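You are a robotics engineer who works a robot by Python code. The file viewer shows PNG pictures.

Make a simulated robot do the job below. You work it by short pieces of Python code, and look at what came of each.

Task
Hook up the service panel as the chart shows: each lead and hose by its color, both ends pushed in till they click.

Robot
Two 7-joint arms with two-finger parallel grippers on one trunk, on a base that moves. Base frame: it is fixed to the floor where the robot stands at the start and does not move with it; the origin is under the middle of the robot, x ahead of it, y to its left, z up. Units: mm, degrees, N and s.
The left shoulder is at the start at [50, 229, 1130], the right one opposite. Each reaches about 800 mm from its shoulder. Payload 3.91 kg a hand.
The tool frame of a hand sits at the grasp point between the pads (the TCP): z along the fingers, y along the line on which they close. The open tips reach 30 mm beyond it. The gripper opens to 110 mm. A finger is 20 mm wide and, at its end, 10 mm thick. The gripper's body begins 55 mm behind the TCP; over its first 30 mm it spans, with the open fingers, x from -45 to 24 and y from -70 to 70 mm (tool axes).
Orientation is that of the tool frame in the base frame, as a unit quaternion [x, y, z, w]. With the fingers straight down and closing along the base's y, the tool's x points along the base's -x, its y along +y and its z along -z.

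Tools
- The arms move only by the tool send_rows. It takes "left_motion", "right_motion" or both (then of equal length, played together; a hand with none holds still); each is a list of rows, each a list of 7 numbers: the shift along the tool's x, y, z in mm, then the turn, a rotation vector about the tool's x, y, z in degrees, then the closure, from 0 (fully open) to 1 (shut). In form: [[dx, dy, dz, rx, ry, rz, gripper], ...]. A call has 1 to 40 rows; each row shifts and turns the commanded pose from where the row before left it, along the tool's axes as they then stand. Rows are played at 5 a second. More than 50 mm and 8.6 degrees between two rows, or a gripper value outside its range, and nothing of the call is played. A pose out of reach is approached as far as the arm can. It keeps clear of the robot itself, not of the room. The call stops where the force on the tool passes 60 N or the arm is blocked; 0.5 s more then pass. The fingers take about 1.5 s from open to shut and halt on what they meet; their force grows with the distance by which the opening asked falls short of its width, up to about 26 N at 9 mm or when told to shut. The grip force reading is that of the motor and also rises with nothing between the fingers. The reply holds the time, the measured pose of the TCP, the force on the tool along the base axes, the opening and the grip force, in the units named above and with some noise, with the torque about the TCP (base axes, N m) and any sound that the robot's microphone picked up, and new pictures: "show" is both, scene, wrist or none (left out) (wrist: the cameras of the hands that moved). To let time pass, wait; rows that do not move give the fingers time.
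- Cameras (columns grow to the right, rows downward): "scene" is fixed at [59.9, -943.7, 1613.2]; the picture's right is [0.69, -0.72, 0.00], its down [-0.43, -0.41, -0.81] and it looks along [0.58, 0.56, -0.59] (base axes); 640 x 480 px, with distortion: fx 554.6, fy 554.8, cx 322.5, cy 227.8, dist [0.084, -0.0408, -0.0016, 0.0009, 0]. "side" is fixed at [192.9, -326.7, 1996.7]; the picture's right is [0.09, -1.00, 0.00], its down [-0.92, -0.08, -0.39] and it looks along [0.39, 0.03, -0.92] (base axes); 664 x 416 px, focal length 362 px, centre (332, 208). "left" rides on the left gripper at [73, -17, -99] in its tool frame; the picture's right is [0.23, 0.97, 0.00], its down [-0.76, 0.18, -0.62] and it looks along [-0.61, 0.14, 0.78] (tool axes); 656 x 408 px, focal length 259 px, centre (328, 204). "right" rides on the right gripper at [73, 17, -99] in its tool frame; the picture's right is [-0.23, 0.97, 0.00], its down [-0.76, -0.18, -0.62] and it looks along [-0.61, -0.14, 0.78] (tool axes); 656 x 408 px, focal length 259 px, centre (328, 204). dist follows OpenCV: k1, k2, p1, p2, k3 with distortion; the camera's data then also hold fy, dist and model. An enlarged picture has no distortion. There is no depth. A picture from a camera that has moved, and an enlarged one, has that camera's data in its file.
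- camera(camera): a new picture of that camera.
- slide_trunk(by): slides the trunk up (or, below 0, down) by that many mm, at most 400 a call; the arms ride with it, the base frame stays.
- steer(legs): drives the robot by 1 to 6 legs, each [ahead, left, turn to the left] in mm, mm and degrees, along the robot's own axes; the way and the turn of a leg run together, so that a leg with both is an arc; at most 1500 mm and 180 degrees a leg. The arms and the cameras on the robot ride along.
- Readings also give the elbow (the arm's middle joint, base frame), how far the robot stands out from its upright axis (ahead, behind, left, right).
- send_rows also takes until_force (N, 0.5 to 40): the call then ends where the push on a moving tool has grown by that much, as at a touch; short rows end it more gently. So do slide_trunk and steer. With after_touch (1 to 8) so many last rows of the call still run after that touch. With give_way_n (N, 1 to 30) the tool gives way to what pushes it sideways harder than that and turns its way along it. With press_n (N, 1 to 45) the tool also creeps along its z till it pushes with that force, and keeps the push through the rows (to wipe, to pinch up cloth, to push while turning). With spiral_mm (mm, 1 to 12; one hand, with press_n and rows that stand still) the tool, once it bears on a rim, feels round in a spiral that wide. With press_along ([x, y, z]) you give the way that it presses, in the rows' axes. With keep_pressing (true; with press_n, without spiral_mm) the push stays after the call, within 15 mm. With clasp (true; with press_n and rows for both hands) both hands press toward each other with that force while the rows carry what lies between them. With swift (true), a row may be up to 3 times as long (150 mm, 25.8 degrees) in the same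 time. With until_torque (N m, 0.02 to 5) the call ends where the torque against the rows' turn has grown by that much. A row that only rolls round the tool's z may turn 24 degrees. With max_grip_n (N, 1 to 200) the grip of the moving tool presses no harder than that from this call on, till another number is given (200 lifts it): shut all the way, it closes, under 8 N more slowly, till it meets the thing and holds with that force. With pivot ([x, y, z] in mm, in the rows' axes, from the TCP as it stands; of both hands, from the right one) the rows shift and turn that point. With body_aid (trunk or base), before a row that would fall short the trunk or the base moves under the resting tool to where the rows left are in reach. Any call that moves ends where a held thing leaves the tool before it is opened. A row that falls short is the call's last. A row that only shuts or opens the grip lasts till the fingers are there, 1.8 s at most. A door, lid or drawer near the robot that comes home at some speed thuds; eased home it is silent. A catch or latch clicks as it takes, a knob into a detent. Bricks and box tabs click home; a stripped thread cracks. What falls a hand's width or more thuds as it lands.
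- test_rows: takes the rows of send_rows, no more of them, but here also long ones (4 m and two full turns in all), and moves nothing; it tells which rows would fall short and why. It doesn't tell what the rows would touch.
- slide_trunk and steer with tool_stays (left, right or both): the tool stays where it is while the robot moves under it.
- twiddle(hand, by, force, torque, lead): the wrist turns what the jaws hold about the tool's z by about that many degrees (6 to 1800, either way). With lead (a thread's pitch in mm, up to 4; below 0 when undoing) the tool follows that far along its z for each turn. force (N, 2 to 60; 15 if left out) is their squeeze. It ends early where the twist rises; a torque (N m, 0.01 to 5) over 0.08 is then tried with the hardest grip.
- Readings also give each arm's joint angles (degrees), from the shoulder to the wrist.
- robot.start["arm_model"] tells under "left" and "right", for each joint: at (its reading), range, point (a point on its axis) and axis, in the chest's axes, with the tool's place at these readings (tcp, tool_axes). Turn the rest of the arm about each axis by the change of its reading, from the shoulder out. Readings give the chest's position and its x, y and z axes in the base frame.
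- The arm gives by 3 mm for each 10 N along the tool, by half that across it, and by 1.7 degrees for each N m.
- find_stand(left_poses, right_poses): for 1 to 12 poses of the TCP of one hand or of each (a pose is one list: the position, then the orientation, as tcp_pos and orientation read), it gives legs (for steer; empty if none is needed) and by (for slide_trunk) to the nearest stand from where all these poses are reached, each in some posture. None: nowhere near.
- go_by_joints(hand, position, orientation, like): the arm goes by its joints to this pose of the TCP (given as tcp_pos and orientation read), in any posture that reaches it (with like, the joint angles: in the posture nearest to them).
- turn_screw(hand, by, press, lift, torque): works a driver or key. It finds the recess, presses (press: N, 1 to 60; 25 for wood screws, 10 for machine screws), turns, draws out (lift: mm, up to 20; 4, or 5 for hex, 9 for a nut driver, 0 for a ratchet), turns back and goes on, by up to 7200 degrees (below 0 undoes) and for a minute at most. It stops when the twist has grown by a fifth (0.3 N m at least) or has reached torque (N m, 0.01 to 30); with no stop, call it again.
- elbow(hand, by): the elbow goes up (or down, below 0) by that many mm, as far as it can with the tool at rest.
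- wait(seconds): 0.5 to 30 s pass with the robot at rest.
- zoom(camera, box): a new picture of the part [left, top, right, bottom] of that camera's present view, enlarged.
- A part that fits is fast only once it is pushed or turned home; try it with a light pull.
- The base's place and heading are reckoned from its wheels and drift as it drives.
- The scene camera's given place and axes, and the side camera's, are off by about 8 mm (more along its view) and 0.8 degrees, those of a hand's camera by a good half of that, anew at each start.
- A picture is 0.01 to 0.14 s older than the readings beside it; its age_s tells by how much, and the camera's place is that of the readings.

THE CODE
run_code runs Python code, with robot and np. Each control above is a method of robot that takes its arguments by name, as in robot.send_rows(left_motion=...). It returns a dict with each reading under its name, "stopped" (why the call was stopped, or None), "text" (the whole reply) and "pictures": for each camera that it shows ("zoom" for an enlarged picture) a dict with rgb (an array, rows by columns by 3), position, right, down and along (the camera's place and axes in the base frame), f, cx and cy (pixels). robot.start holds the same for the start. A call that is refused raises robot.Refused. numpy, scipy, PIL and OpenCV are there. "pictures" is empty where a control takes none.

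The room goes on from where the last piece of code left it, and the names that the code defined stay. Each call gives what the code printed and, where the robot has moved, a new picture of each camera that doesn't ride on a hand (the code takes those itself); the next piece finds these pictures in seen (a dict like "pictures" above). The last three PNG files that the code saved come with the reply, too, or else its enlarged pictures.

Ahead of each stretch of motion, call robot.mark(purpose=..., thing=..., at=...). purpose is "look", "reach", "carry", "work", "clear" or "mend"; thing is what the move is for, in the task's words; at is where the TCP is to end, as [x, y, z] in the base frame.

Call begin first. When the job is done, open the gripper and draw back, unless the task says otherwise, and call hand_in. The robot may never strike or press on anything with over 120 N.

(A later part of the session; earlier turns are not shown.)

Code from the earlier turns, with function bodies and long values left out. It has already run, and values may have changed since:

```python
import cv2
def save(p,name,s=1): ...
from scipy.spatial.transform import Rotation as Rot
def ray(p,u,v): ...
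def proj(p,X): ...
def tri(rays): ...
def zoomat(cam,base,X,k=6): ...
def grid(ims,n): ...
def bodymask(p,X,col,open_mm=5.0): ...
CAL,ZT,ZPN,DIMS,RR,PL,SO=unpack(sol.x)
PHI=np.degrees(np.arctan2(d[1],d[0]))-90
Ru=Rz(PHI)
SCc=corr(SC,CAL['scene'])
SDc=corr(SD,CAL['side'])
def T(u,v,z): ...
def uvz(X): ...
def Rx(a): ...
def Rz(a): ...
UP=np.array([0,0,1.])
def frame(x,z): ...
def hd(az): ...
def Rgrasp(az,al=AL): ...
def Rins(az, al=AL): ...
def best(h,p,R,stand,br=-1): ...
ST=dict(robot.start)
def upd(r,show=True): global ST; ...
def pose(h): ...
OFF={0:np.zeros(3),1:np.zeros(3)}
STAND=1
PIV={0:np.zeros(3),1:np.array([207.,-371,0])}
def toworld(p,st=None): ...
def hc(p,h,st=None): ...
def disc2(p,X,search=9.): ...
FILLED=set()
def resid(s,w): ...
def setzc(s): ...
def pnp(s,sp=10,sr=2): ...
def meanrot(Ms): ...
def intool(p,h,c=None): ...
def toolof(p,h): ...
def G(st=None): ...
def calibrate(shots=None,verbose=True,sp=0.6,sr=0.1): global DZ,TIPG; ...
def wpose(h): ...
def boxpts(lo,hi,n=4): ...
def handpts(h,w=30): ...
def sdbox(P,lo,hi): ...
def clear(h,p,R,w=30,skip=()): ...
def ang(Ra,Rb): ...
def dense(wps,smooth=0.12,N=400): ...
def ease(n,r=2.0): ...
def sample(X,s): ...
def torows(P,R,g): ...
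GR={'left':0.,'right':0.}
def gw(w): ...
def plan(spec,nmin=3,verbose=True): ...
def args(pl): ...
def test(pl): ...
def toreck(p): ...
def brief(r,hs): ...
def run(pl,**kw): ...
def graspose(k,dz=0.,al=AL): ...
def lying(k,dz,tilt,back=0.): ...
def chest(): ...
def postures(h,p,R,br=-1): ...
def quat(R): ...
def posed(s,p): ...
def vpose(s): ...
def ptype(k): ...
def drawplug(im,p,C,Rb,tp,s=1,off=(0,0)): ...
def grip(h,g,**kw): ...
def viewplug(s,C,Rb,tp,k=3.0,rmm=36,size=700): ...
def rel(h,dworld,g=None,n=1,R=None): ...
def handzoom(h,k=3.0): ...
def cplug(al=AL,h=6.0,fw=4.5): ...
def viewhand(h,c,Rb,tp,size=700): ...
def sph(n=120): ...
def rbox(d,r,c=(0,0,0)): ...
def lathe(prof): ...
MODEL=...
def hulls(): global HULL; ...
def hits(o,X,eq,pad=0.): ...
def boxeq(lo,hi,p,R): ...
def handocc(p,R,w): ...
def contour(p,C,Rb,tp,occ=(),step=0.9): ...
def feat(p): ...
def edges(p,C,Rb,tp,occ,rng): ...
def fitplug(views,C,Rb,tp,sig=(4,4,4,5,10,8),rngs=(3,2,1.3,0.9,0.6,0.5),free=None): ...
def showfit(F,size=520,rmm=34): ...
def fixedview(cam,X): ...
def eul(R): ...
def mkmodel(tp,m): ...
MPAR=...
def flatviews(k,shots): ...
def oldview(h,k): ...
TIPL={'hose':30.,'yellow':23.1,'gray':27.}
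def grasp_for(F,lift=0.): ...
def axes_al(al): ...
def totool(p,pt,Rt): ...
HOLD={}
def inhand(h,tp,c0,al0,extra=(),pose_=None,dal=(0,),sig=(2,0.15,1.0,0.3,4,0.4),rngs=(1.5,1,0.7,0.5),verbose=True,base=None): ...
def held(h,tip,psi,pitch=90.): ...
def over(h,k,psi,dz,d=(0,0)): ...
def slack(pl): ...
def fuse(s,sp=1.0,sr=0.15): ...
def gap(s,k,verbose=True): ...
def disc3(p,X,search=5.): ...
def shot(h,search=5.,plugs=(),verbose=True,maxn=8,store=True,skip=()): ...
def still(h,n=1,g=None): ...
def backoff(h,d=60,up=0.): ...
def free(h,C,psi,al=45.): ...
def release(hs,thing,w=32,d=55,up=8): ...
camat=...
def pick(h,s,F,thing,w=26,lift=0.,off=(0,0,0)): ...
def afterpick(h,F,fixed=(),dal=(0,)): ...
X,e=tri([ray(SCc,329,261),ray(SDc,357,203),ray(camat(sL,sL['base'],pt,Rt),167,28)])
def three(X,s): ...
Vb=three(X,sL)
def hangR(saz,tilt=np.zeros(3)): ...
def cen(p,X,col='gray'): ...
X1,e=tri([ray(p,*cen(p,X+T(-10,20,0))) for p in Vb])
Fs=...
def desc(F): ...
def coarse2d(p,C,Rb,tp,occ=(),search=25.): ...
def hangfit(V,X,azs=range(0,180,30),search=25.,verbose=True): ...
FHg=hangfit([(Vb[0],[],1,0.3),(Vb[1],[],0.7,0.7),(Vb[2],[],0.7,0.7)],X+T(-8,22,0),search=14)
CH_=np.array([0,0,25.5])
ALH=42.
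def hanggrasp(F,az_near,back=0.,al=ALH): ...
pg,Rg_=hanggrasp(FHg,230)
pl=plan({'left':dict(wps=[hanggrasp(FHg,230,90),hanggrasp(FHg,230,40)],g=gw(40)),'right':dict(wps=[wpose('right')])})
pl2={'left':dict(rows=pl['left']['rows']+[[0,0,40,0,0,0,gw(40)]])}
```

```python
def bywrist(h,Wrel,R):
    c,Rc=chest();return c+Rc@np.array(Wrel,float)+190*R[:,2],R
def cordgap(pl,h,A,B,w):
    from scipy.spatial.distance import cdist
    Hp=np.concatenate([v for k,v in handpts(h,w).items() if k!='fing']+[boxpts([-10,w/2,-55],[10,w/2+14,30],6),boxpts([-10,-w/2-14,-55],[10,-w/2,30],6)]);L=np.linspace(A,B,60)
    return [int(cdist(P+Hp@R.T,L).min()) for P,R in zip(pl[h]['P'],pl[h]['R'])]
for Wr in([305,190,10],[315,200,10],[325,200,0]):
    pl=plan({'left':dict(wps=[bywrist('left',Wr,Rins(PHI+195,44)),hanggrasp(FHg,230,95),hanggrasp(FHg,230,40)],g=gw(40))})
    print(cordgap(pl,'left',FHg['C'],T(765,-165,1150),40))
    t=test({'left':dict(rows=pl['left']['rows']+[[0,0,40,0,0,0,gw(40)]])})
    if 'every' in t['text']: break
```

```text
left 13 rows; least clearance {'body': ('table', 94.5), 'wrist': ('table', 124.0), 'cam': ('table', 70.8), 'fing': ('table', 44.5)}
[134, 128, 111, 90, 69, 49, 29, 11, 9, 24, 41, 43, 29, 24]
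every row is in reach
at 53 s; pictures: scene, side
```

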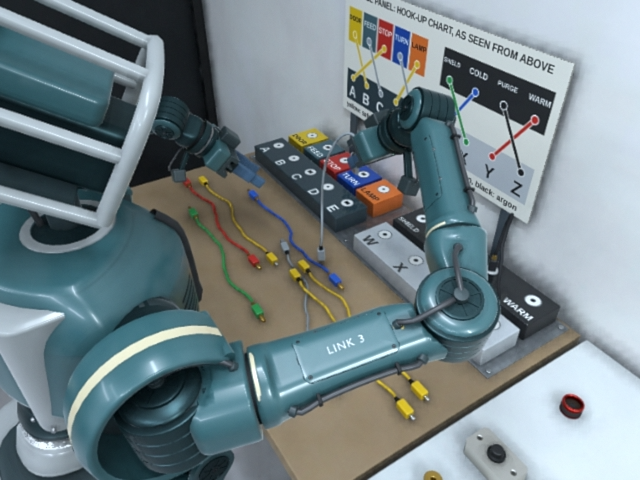

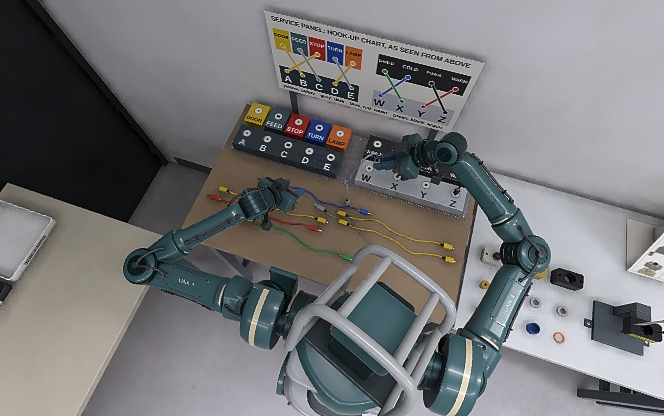

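```python
pl=plan({'left':dict(wps=[bywrist('left',[300,200,10],Rins(PHI+192,43)),bywrist('left',[292,90,0],Rins(PHI+212,41)),hanggrasp(FHg,230,105),hanggrasp(FHg,230,40)],g=gw(40))})
cg=cordgap(pl,'left',FHg['C'],T(765,-165,1150),40);print(cg)
t=test({'left':dict(rows=pl['left']['rows']+[[0,0,40,0,0,0,gw(40)]])})
if 'every' in t['text'] and min(cg)>=20:
    robot.mark(purpose='reach',thing='gray lead, hanging plug',at=toreck(pl['left']['P'][-1]));run(pl)
    sL=shot('left');pt,Rt=fuse(sL);occ=handocc(pt,Rt,40)
    v=camat(sL,zoomat('left',hc(sL['base'],'left'),FHg['C'],2.8),pt,Rt)
    F=fitplug([(v,occ,1,0.0)],FHg['C'],FHg['R'],'gray',sig=(1.5,1.5,1.5,3,1.5,1.5));print(*desc(F))
    save(grid(showfit(F)+[sL['base']['rgb']],2),'a.png')
```

```text
left 14 rows; least clearance {'body': ('table', 94.5), 'wrist': ('table', 124.0), 'cam': ('table', 70.8), 'fing': ('table', 44.5)}
[134, 128, 112, 90, 69, 50, 35, 30, 34, 39, 46, 52, 43, 29, 24]
every row is in reach
t: 56.2 | left joints allow a turn about the tool's z of: [320.0, -20.0]
   left uvz [ 733.02 -195.95  925.36] F [ 0.05 -0.19 -0.5 ] T [ 0.02  0.04 -0.01] w 39.8 0.1 q [105, 11, -119, 106, 74, -99, 152]
   off left [ 3.6   0.07 -2.03] 0.35
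left W:1.001/0.9 
C [ 755.75 -157.15  879.48] axis [ 0.06 -0.01 -1.  ] s az 59.8 [0.89] [ 0. -0.]
at 56 s; pictures: scene, side, a.png
```

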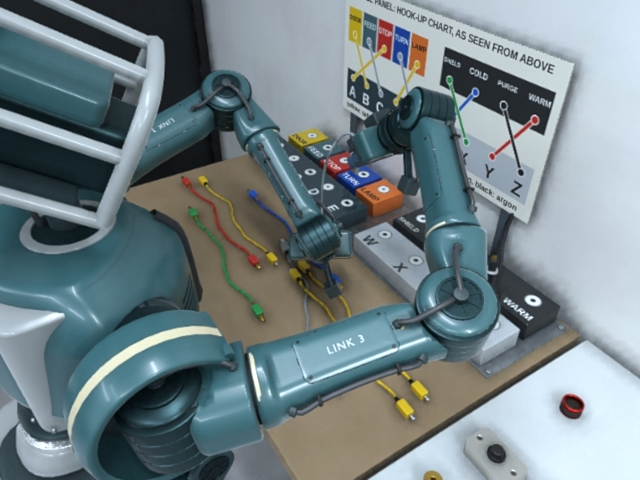

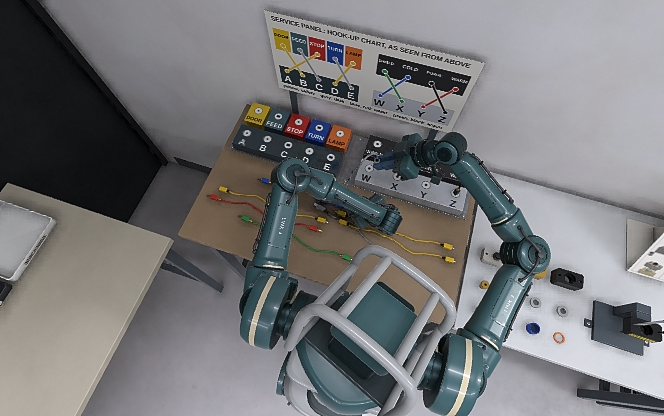

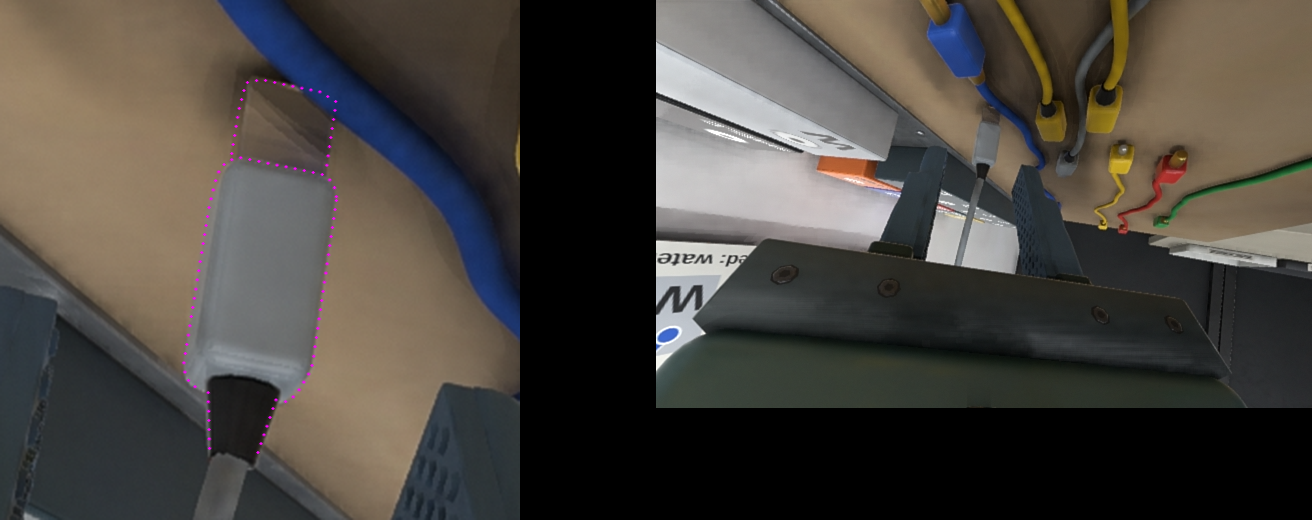

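```python
Fm_={'C':(F['C']+FHg['C'])/2+(F['C']-FHg['C'])*0.3,'R':FHg['R']}
pg,Rg_=hanggrasp(Fm_,230)
pl=plan({'left':dict(start=(pt,Rt),wps=[(pg,Rg_)],g=gw(34),n=4)},verbose=False);pl['left']['rows']+=still('left',1,gw(34))
robot.mark(purpose='reach',thing='gray lead, hanging plug',at=toreck(pg));run(pl)
sL=shot('left',store=False);pt,Rt=fuse(sL);print('plug in tool',Rt.T@(Fm_['C']-pt))
grip('left',1.0)
sL=shot('left',store=False,verbose=False);pt,Rt=fuse(sL)
a=Rt.T@FHg['R'][:,0];al0=np.degrees(np.arctan2(a[0],a[2]));print(al0)
FL=inhand('left','gray',Rt.T@(Fm_['C']-pt),al0,base=Rx(90),rngs=(2.5,1.5,1,0.7,0.5),dal=(-3,0,3),sig=(2,0.15,2,0.3,3,3))
save(grid(showfit(FL)+[fixedview('side',Fm_['C'])['rgb']],2),'a.png')
```

```text
t: 57.4 | left joints allow a turn about the tool's z of: [320.0, -30.0]
   left uvz [ 744.85 -172.85  897.36] F [0.87 0.21 0.  ] T [0.02 0.   0.02] w 34.0 0.0 q [102, 14, -122, 105, 69, -95, 151]
   off left [-0.63 -0.72 -0.21] 0.38
left  
plug in tool [-0.65 -0.34 26.19]
t: 58.2 | left joints allow a turn about the tool's z of: [320.0, -30.0]
   left uvz [ 744.95 -172.83  897.26] F [-0.12  0.49  0.  ] T [ 0.03  0.04 -0.01] w 13.6 25.9 q [102, 14, -122, 105, 69, -95, 151]
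41.67283871904583
left c [-1.82  0.28 24.66] alpha 36.1 ay 0.01 tip [14.1   0.54 46.48] sd [0.24 0.18 0.32] shift [-0.    0.01] [0.74]
at 58 s; pictures: scene, side, a.png
```

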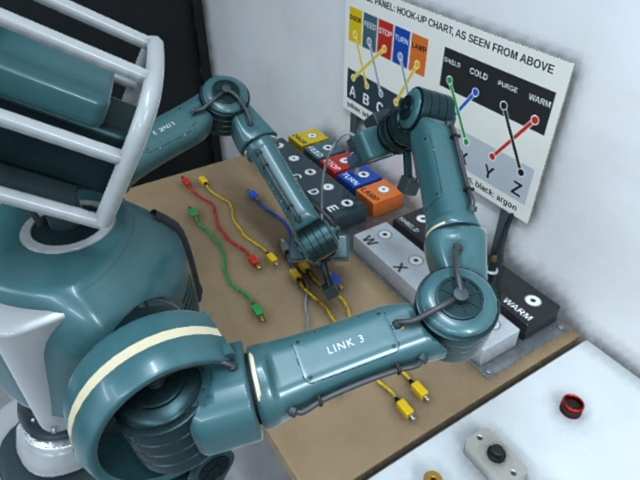

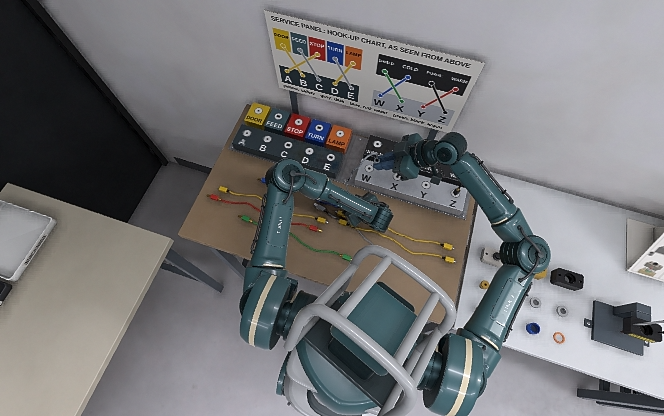

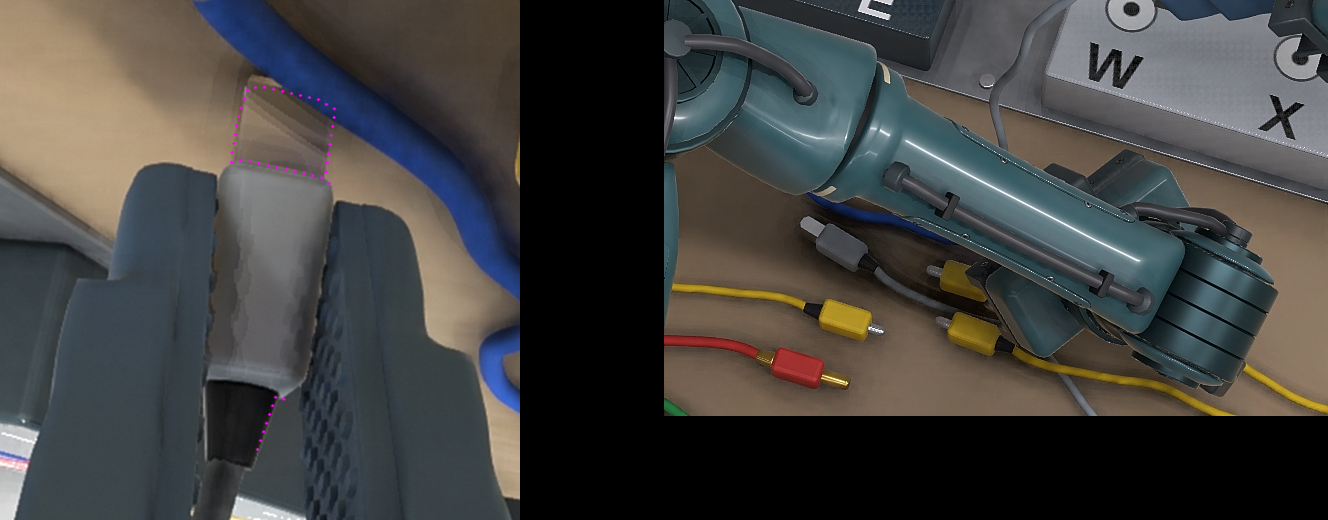

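```python
MPAR['gray'][1:3]=14.6,14.8
def mkgray():
    m=mkmodel('gray',MPAR['gray']);m['pin']=np.r_[boxpts([13,-3.8,-6.0],[24.9,3.8,6.0],2),boxpts([27,-1.8,-5.8],[27,1.8,5.8],2)];return m
MODEL['gray']=mkgray();hulls()
def sethold(h,tp,c,al,base=np.eye(3)):
    R=axes_al(al)@base;HOLD[h]=dict(C=np.array(c,float),R=R,al=al,tip=np.array(c,float)+R[:,0]*TIPL[tp],tp=tp)
sethold('left','gray',[-0.65,0,26.2],41.7,Rx(90))
pl=plan({'left':dict(wps=[held('left',T(765,-155,905),-48),held('left',T(850,-150,965),0)]),'right':dict(wps=[held('right',T(775,-290,1070),90),held('right',T(765,-315,985),90)])})
slack(pl);t=test(pl)
def drive(u,v,thing,purpose='carry'):
    global STAND
    c,Rc=chest();hdg=np.degrees(np.arctan2(Rc[1,0],Rc[0,0]));d=T(u,v,0)-np.r_[c[:2],0];th=PHI-hdg
    if abs(th)<0.6: th=0.
    leg=Rz(-hdg-th/2)@d
    robot.mark(purpose=purpose,thing=thing,at=toreck(wpose('left')[0]+d))
    r=upd(robot.steer(legs=[[float(leg[0]),float(leg[1]),float(th)]]),False);brief(r,[])
    Rg,t=G();old=STAND;STAND=max(OFF)+1;PIV[STAND]=np.r_[ST['chest position'][:2],0.]
    OFF[STAND]=np.r_[(Rg@PIV[STAND]+t-PIV[STAND])[:2],OFF[old][2]]
    return r
if 'every' in t['text']:
    robot.mark(purpose='carry',thing='gray lead to FEED and C',at=toreck(pl['left']['P'][-1]));run(pl)
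    drive(305,80,'gray lead to FEED and C')
    sL=shot('left',14);sR=shot('right',14);calibrate(verbose=2);print(uvz(chest()[0]))
    save(grid([sL['base']['rgb'],sR['base']['rgb']],2),'a.png')
    X=T(830,160,1000);save(grid([zoomat('scene',SCc,X,3)['rgb'],zoomat('side',SDc,X,3)['rgb']],2),'b.png')
```

```text
left 10 rows; least clearance {'body': ('table', 75.7), 'wrist': ('table', 105.2), 'cam': ('table', 52.2), 'fing': ('table', 25.3)}
right 10 rows; least clearance {'body': ('panel', 155.1), 'wrist': ('Z', 177.6), 'cam': ('panel', 145.1), 'fing': ('panel', 121.0)}
hand gap 38
cable needed [337, 325, 293, 267, 254, 242, 229, 220, 217, 220, 222] pin clearance [-1, 9, 35, 57, 54, 47, 46, 50, 58, 65, 67]
every row is in reach
t: 60.7 | left joints allow a turn about the tool's z of: [270.0, -100.0] | right joints allow a turn about the tool's z of: [240.0, -140.0]
   left uvz [ 830.1  -147.67 1011.86] F [ 0.02 -0.1   0.1 ] T [-0.03  0.02 -0.01] w 13.6 25.8 q [119, 38, -122, 111, 62, -58, 84]
   right uvz [ 762.03 -337.82 1029.96] F [-0.22  0.05  0.5 ] T [-0.03  0.    0.03] w 13.9 26.2 q [84, 38, -77, 97, 112, -61, -37]
   off left [-2.24  1.4   1.14] 0.26
   off right [-1.64  0.4  -1.35] 0.19
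t: 68.4 | stops so far: 1 | stopped in leg 1: the robot was blocked (the scanner: something stands in the base's way); the commanded pose is now the measured one
left B:1.021/1.0 A:1.022/1.0 C:1.014/0.6 FEED:1.016/1.0 DOOR:1.018/1.0 STOP:1.009/1.0 TURN:1.009/1.0 LAMP:1.009/1.0 
right C:0.994/1.0 B:0.997/1.0 STOP:0.988/1.0 FEED:0.997/1.0 A:1.000/1.0 DOOR:0.999/1.0 
CAL [ 1.37 -3.1   0.44 -0.15  0.19 -0.18] [ 0.48  0.63 13.88 -0.18 -0.02  0.05] DZ 3.46 +- 0.23 tip [-0.38  0.63 -0.52] OFF [-4.78  3.23 -0.04] sd [0.2  0.2  0.25 0.04 0.05 0.04] [0.51 0.87 0.08]
   left 2 8 0 0.18 [-0.1  -0.51 -0.31  0.02 -0.04  0.02] 1.1
   right 2 6 0 0.14 [-0.49 -0.6   0.4  -0.08  0.01 -0.04] 1.3
[ 301.77   62.63 1132.56]
at 68 s; pictures: scene, side, a.png, b.png
```

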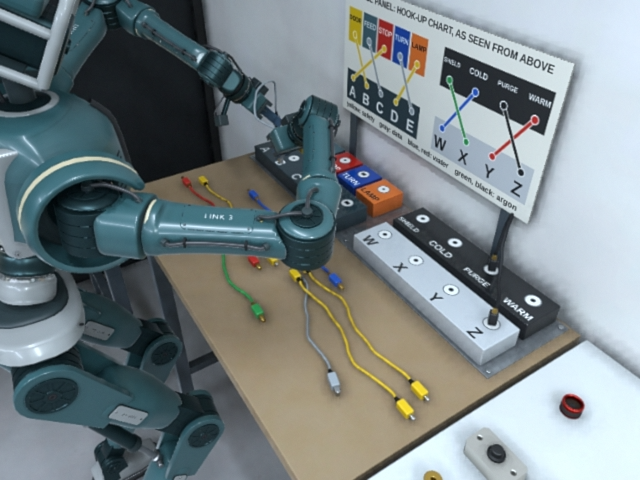

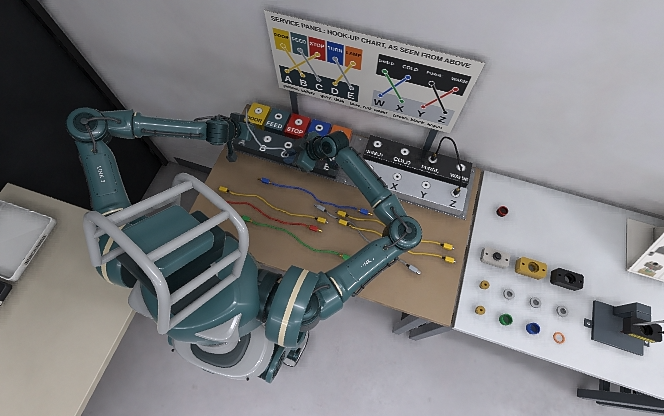

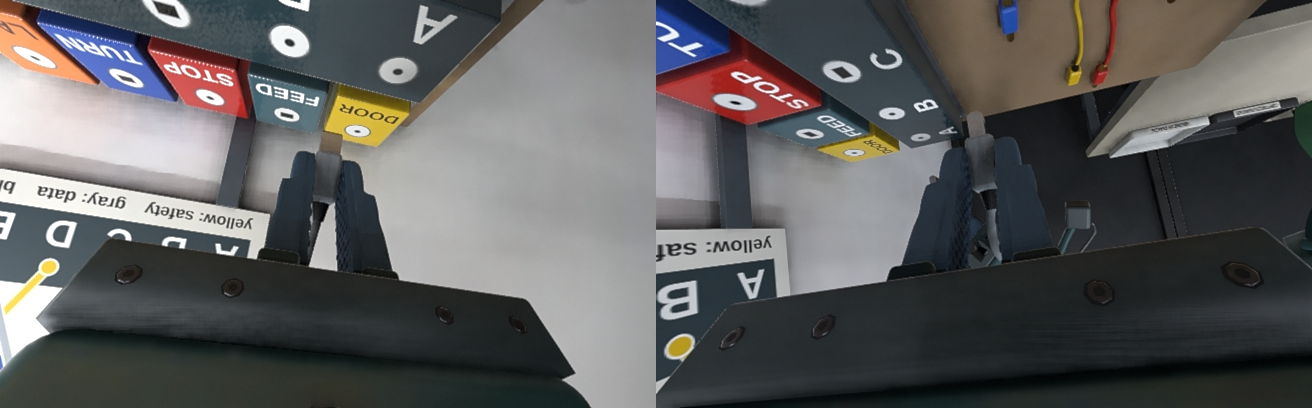

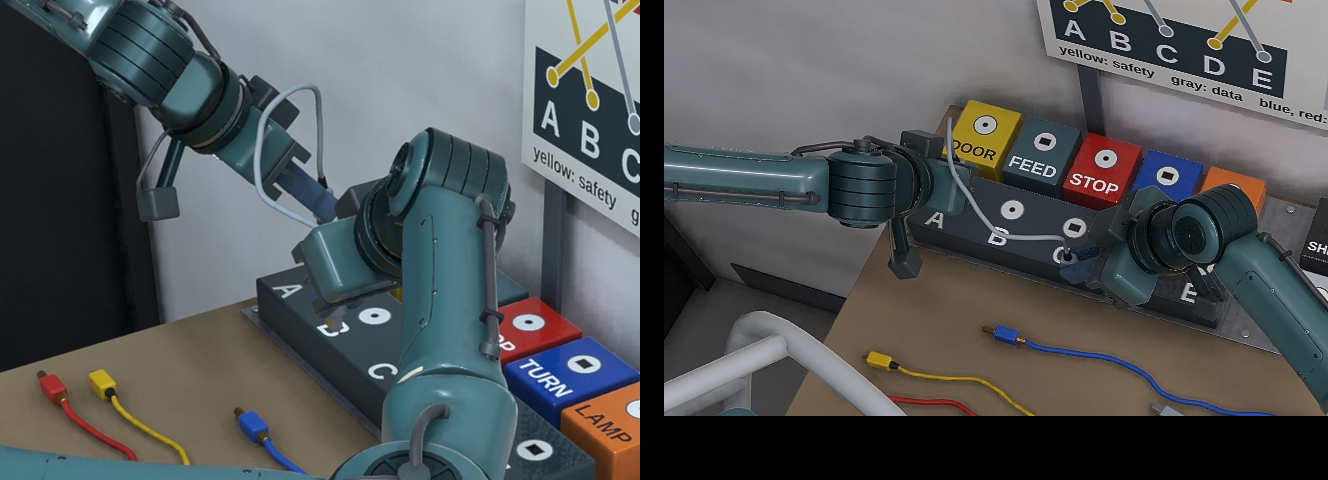

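```python
def refit(h,s,fixed=(),other=None,base=None,sig=(1.5,0.15,1.0,0.3,2,0.4),**kw):
    F0=HOLD[h];pt,Rt=fuse(s);C=pt+Rt@F0['C'];ex=[(fixedview(c,C),0.6,0.8) for c in fixed]
    if other is not None:
        po,Ro=fuse(other);ex.append((camat(other,zoomat(other['h'],hc(other['base'],other['h']),C,3.5),po,Ro),0.8,0.5))
    return inhand(h,F0['tp'],F0['C'],F0['al'],ex,(pt,Rt),base=base,sig=sig,**kw)
FL=refit('left',sL,base=Rx(90),sig=(1.5,0.15,1,0.3,2,2));FR=refit('right',sR,['scene'])
save(grid(showfit(FL,480)+showfit(FR,480),3),'a.png')
pl=plan({'left':dict(wps=[held('left',T(975,190,945),0),over('left','FEED',0,11)]),'right':dict(wps=[held('right',T(880,95,945),90),over('right','C',90,13)])})
slack(pl);test(pl);
```

```text
left c [-1.82  0.34 24.91] alpha 40.9 ay -0.004 tip [15.85  0.23 45.32] sd [0.2  0.17 0.24] shift [0.01 0.02] [0.91]
right c [-2.5   0.03 29.68] alpha 46.0 ay -0.003 tip [16.94 -0.06 48.42] sd [0.34 0.66 1.28] shift [ 0.03 -0.   -0.25  0.11] [0.93, 0.91]
left 6 rows; least clearance {'body': ('chart', 60.4), 'wrist': ('chart', 98.6), 'cam': ('panel', 59.5), 'fing': ('panel', 26.4)}
right 6 rows; least clearance {'body': ('panel', 79.7), 'wrist': ('chart', 103.7), 'cam': ('panel', 50.8), 'fing': ('panel', 30.8)}
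hand gap 42
cable needed [222, 217, 203, 185, 172, 167, 167] pin clearance [71, 69, 63, 54, 40, 19, 11]
every row is in reach
at 68 s; pictures: scene, side, a.png
```

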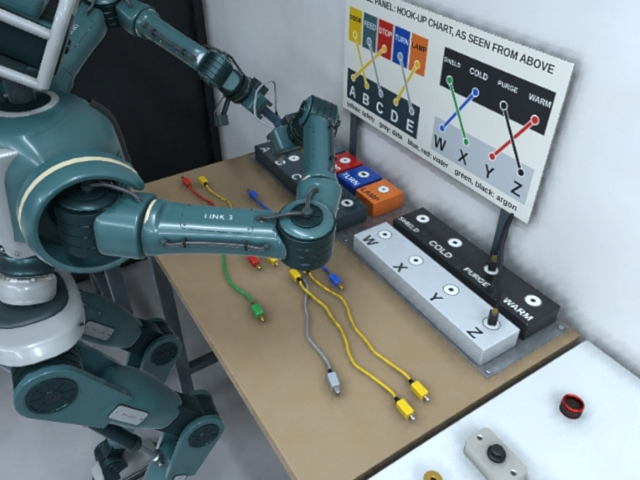

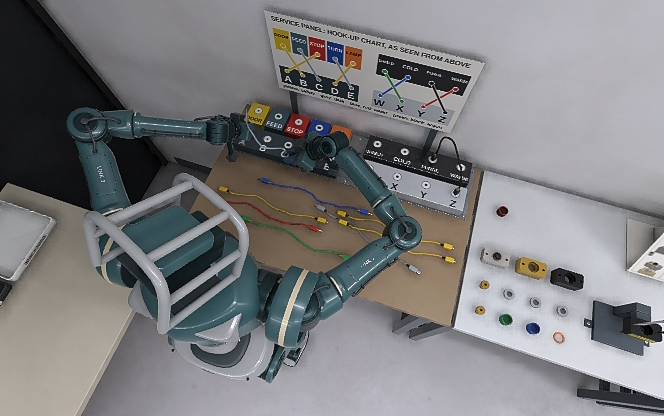

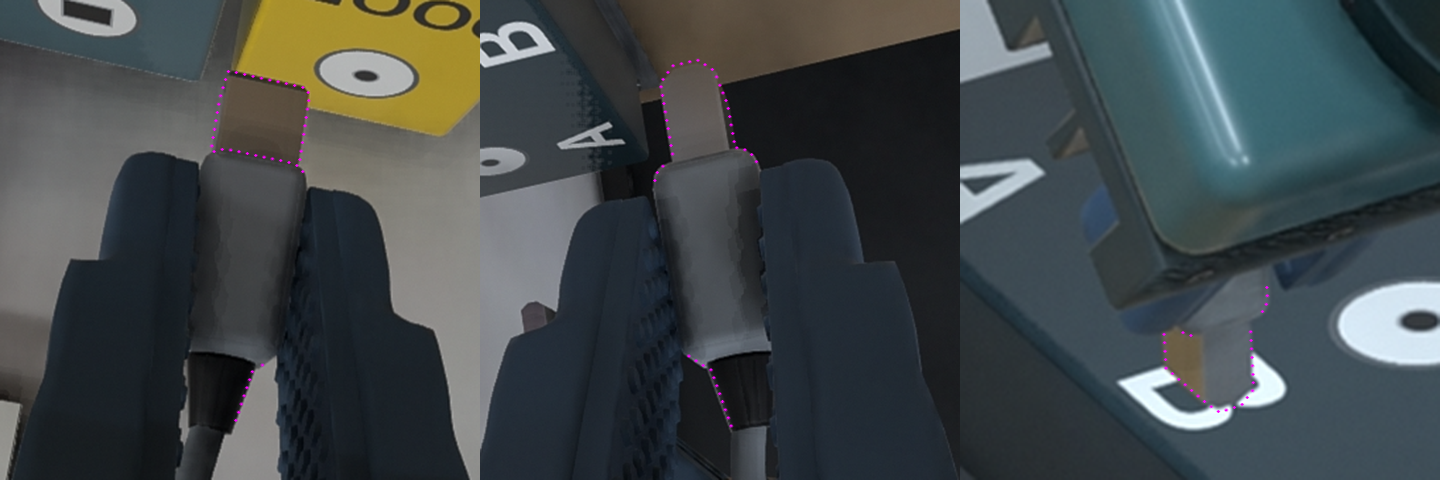

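```python
SIGL=(1.5,1.0,0.15,0.3,0.4,2)
sethold('left','gray',[-1.2,0,25.6],41.7,Rx(90));FL=refit('left',sL,base=Rx(90),sig=SIGL)
def settle(pl,n=1):
    for h,v in pl.items(): v['rows']=v['rows']+[[0,0,0,0,0,0,v['rows'][-1][6]]]*n
    return pl
pl=plan({'left':dict(start=fuse(sL),wps=[held('left',T(975,190,945),0),over('left','FEED',0,9)],n=8),'right':dict(start=fuse(sR),wps=[held('right',T(880,95,945),90),over('right','C',90,11)])},verbose=False)
robot.mark(purpose='carry',thing='gray lead to FEED and C',at=toreck(pl['left']['P'][-1]));run(settle(pl,2))
sL=shot('left');sR=shot('right');calibrate(verbose=2)
FL=refit('left',sL,other=sR,base=Rx(90),sig=SIGL);FR=refit('right',sR)
gap(sL,'FEED');gap(sR,'C')
save(grid(showfit(FL,480,40)+showfit(FR,480,40),3),'a.png');save(grid([sL['base']['rgb'],sR['base']['rgb']],2),'b.png')
X=T(930,140,980);save(grid([zoomat('scene',SCc,X,3)['rgb'],zoomat('side',SDc,X,3.5)['rgb']],2),'c.png')
```

```text
left c [-1.64  0.1  24.53] alpha 40.7 ay -0.002 tip [15.98  0.04 44.98] sd [0.34 0.13 0.22] shift [0.1  0.03] [0.9]
t: 70.6 | left joints allow a turn about the tool's z of: [240.0, -110.0] | right joints allow a turn about the tool's z of: [240.0, -110.0] | stops so far: 1
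   left uvz [980.29 183.14 950.66] F [-0.05  0.19 -0.8 ] T [-0.05  0.05 -0.01] w 13.6 25.7 q [103, 19, -120, 72, 70, -47, 68]
   right uvz [890.8   83.82 957.46] F [-0.51 -0.43 -0.5 ] T [-0.02 -0.   -0.04] w 13.9 26.0 q [79, 16, -77, 58, 113, -64, -57]
   off left [-0.6  -1.93 -1.25] 0.05
   off right [-1.18  1.84  2.09] 0.4
left FEED:1.022/1.0 STOP:1.020/1.0 DOOR:1.022/1.0 TURN:1.034/0.7 
right C:0.995/1.0 STOP:0.991/1.0 FEED:0.998/1.0 DOOR:1.000/1.0 
CAL [ 1.34 -3.12  0.54 -0.16  0.2  -0.18] [ 0.48  0.61 13.91 -0.19 -0.01  0.06] DZ 3.53 +- 0.23 tip [-0.38  0.61 -0.53] OFF [-4.29  2.53 -0.04] sd [0.19 0.2  0.24 0.04 0.05 0.03] [0.38 0.75 0.07]
   left 2 4 0 0.11 [ 0.56  1.15 -0.65  0.71 -0.04  0.05] 2.9
   right 2 4 0 0.05 [-0.03 -0.18  0.84  0.01 -0.08 -0.11] 1.5
left c [-1.05  0.05 23.61] alpha 40.0 ay 0.0 tip [16.32  0.06 44.29] sd [0.27 0.12 0.25] shift [ 0.04 -0.01  0.22  0.16] [0.56, 0.88]
right c [-2.8   0.07 29.93] alpha 45.9 ay -0.001 tip [16.6   0.03 48.71] sd [0.37 0.7  1.44] shift [ 0.07 -0.01] [0.79]
left FEED tip-socket [-0.11 -2.18  8.28] axis [0.77 0.06] seen
right C tip-socket [-0.51  1.22 12.79] axis [ 0.14 -0.2 ] seen
at 71 s; pictures: scene, side, a.png, b.png, c.png
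```

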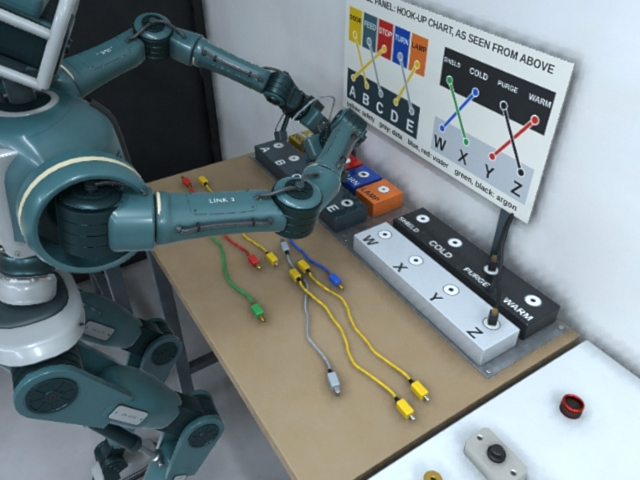

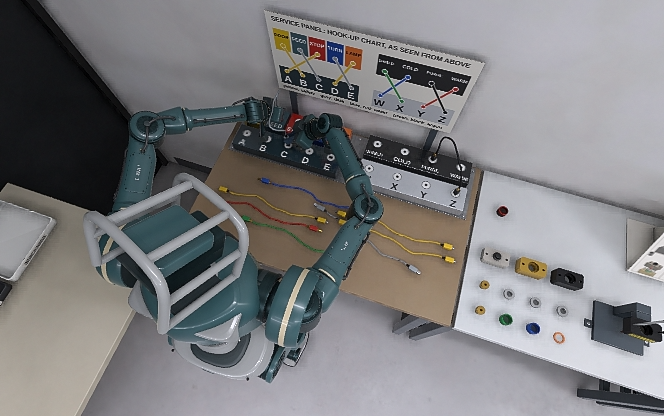

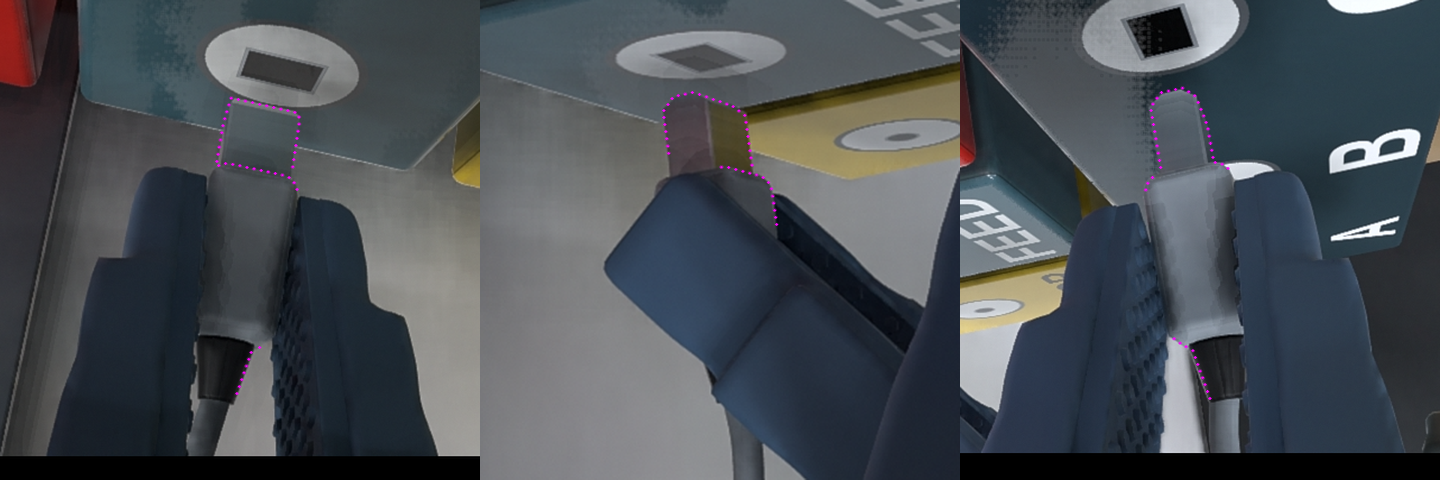

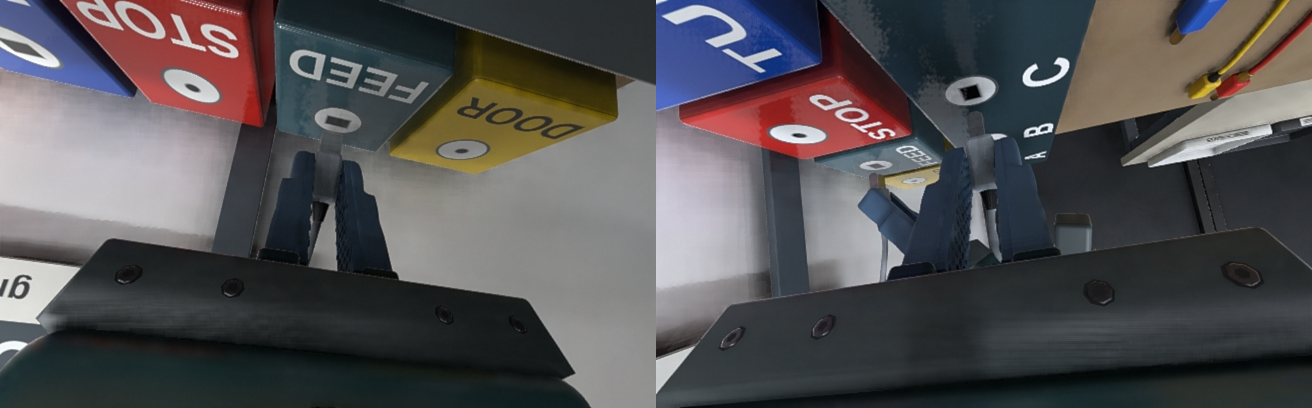

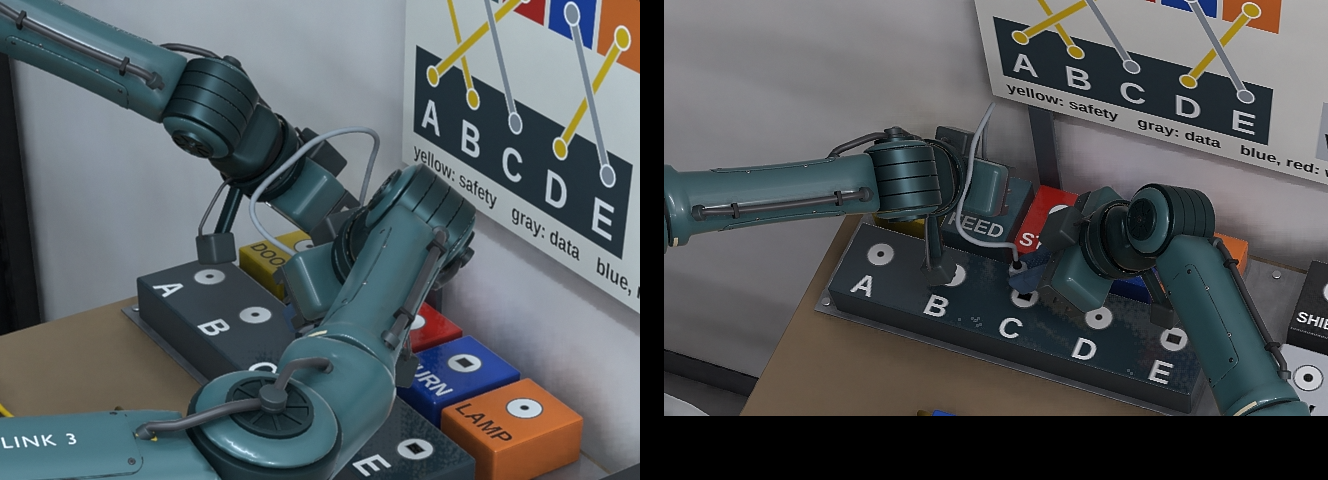

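```python
def align(spec,gain=0.85):
    """spec: hand -> (shot, socket, psi, height)"""
    pl={}
    for h,(s,k,psi,dz) in spec.items():
        pt,Rt=fuse(s);p,R=over(h,k,psi,dz);d=(p+R@HOLD[h]['tip'])-(pt+Rt@HOLD[h]['tip']);p=p-np.r_[d[:2]*(1-gain),0]
        pl[h]=dict(rows=torows(np.array([pt,(pt+p)/2,p]),np.array([Rt,meanrot([Rt,R]),R]),GR[h])+still(h,2))
    return run(pl)
align({'left':(sL,'FEED',0,2.5),'right':(sR,'C',90,4)})
sL=shot('left');sR=shot('right');calibrate(verbose=2)
gap(sL,'FEED');gap(sR,'C')
def yawof(s): pt,Rt=fuse(s);y=uvz(Rt[:,1]);return round((np.degrees(np.arctan2(y[1],y[0]))+45)%90-45,2)
print(yawof(sL),yawof(sR))
C=SO['FEED']+[0,0,8];save(grid([handzoom('left',4)['rgb'],zoomat('right',hc(sR['base'],'right'),C,6)['rgb'],handzoom('right',3)['rgb']],2),'a.png')
```

```text
t: 71.5 | left joints allow a turn about the tool's z of: [240.0, -110.0] | right joints allow a turn about the tool's z of: [250.0, -110.0] | stops so far: 1
   left uvz [980.32 186.84 945.83] F [ 0.17  0.14 -0.6 ] T [0.   0.   0.02] w 13.6 26.0 q [102, 20, -120, 72, 71, -47, 67]
   right uvz [891.5   81.39 947.13] F [ 0.48 -0.29 -0.9 ] T [0.   0.03 0.  ] w 13.9 25.9 q [78, 16, -77, 57, 113, -64, -59]
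left FEED:1.004/0.8 STOP:0.998/1.0 DOOR:1.004/1.0 TURN:1.020/0.6 
right C:1.002/0.9 STOP:1.000/1.0 FEED:1.003/0.7 DOOR:0.992/0.6 
CAL [ 1.31 -3.11  0.61 -0.17  0.21 -0.17] [ 0.49  0.58 13.98 -0.19 -0.01  0.06] DZ 3.61 +- 0.22 tip [-0.39  0.58 -0.53] OFF [-4.64  2.15 -0.01] sd [0.19 0.2  0.24 0.04 0.05 0.03] [0.33 0.68 0.06]
   left 2 4 0 0.27 [ 0.7   0.02  0.85  0.46 -0.15 -0.03] 2.6
   right 2 4 0 0.19 [-0.61  0.16  0.29 -0.01 -0.08 -0.07] 1.5
left FEED tip-socket [0.09 0.67 3.11] axis [ 0.17 -0.11] seen
right C tip-socket [ 0.26 -0.76  2.64] axis [0.01 0.29] seen
0.18 0.27
at 72 s; pictures: scene, side, a.png
```

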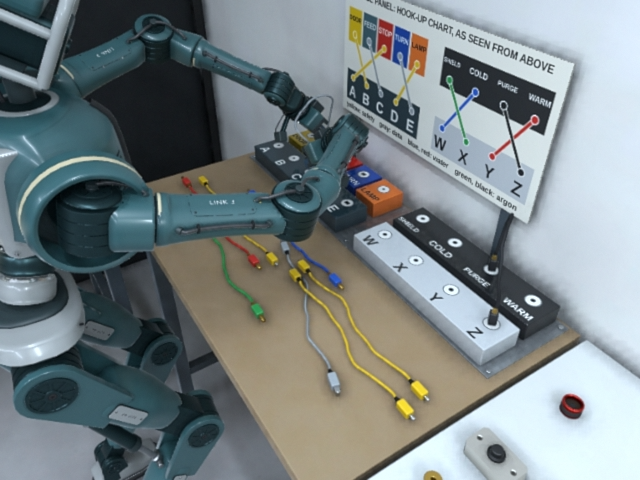

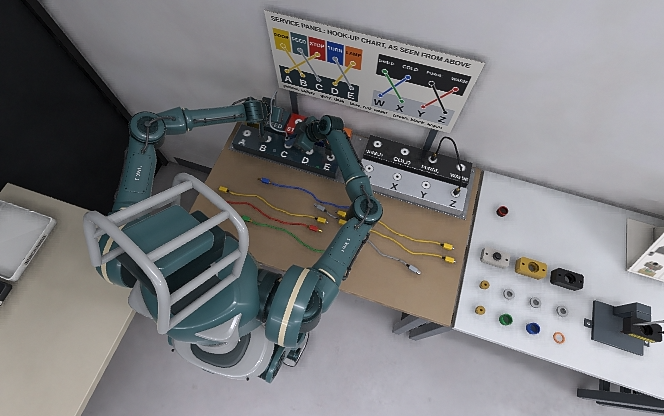

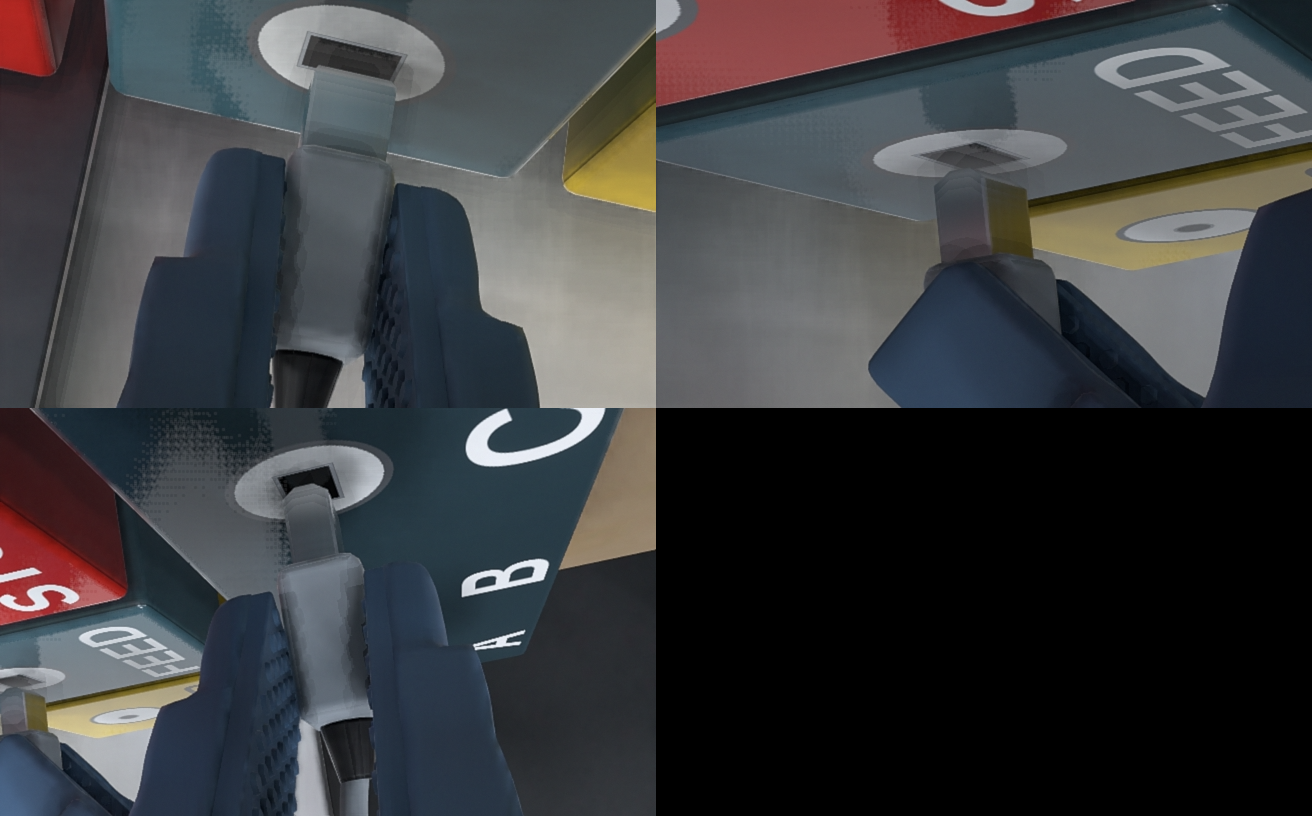

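```python
def push(h,s,k,thing,force=22,extra=18):
    d,pt,Rt=gap(s,k,False);L=TIPL[HOLD[h]['tp']]-14
    robot.mark(purpose='work',thing=thing+' into '+k,at=toreck(pt-d-[0,0,L]))
    rows=rel(h,[-d[0]*0.8,-d[1]*0.8,-min(1.0,d[2]/2)],R=Rt)+rel(h,[0,0,-(d[2]-1+L+extra)],n=int((d[2]+L+extra)/4),R=Rt)
    r=run({h:dict(rows=rows)},until_force=force)
    s2=shot(h,store=False,verbose=False);d2,_,_=gap(s2,k)
    return r,d2[2]+L
r,rest=push('left',sL,'FEED','gray plug');print(rest)
save(grid([handzoom('left',4)['rgb'],zoomat('right',hc(sR['base'],'right'),C,6)['rgb']],2),'a.png')
```

```text
t: 74.0 | left joints allow a turn about the tool's z of: [240.0, -110.0] | heard: snap | stops so far: 1 | stopped in row 9 (left hand): the force on the tool changed by as much as was asked; the commanded pose now lies on the row's line, as far along as the tool got
   left uvz [981.85 185.05 930.81] F [-0.9  -0.12  3.8 ] T [-0.03 -0.03 -0.04] w 13.5 26.1 q [100, 20, -119, 71, 68, -46, 69]
left FEED tip-socket [ -0.18   0.08 -13.07] axis [ 0.61 -0.23] NOT SEEN
-0.06773298912798964
at 74 s; pictures: scene, side, a.png
```

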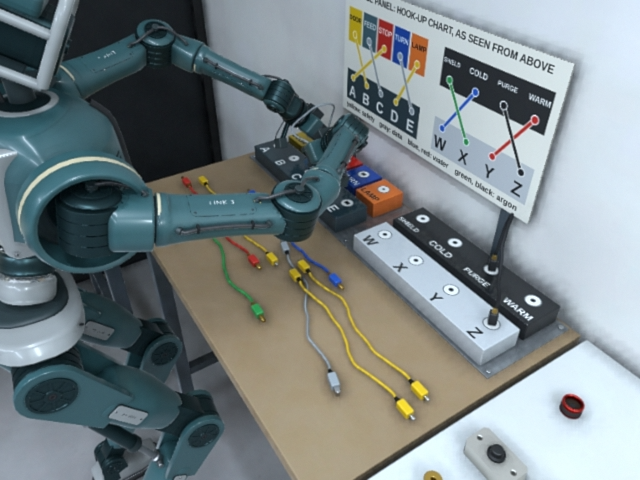

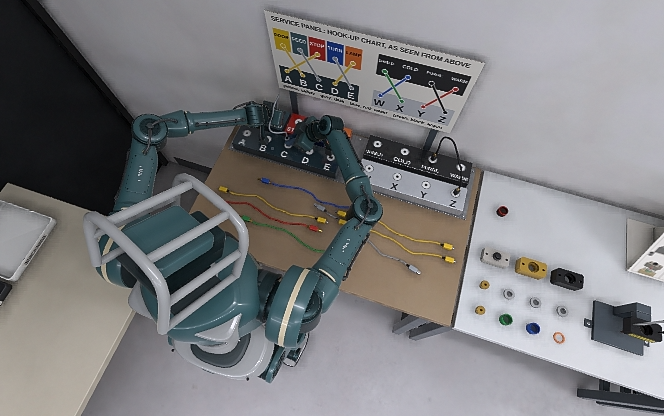

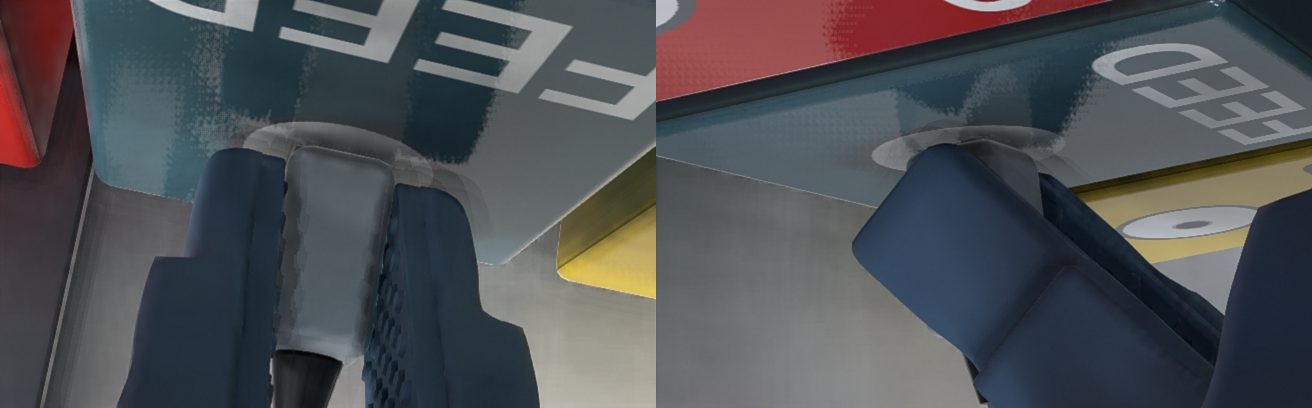

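```python
FILLED.add('FEED')
sR=shot('right');d,_,_=gap(sR,'C')
if np.hypot(*d[:2])<1.3:
    r,rest=push('right',sR,'C','gray plug');print(rest)
X=T(930,140,980)
save(grid([handzoom('right',3)['rgb'],robot.camera(camera='right')['pictures']['right']['rgb'],zoomat('scene',SCc,X,4)['rgb'],zoomat('side',SDc,X,5)['rgb']],2),'a.png')
```

```text
right C:1.017/0.9 STOP:1.011/1.0 DOOR:0.997/0.6 
right C tip-socket [-0.18 -1.35  3.38] axis [0.  0.3] seen
at 74 s; pictures: a.png
```

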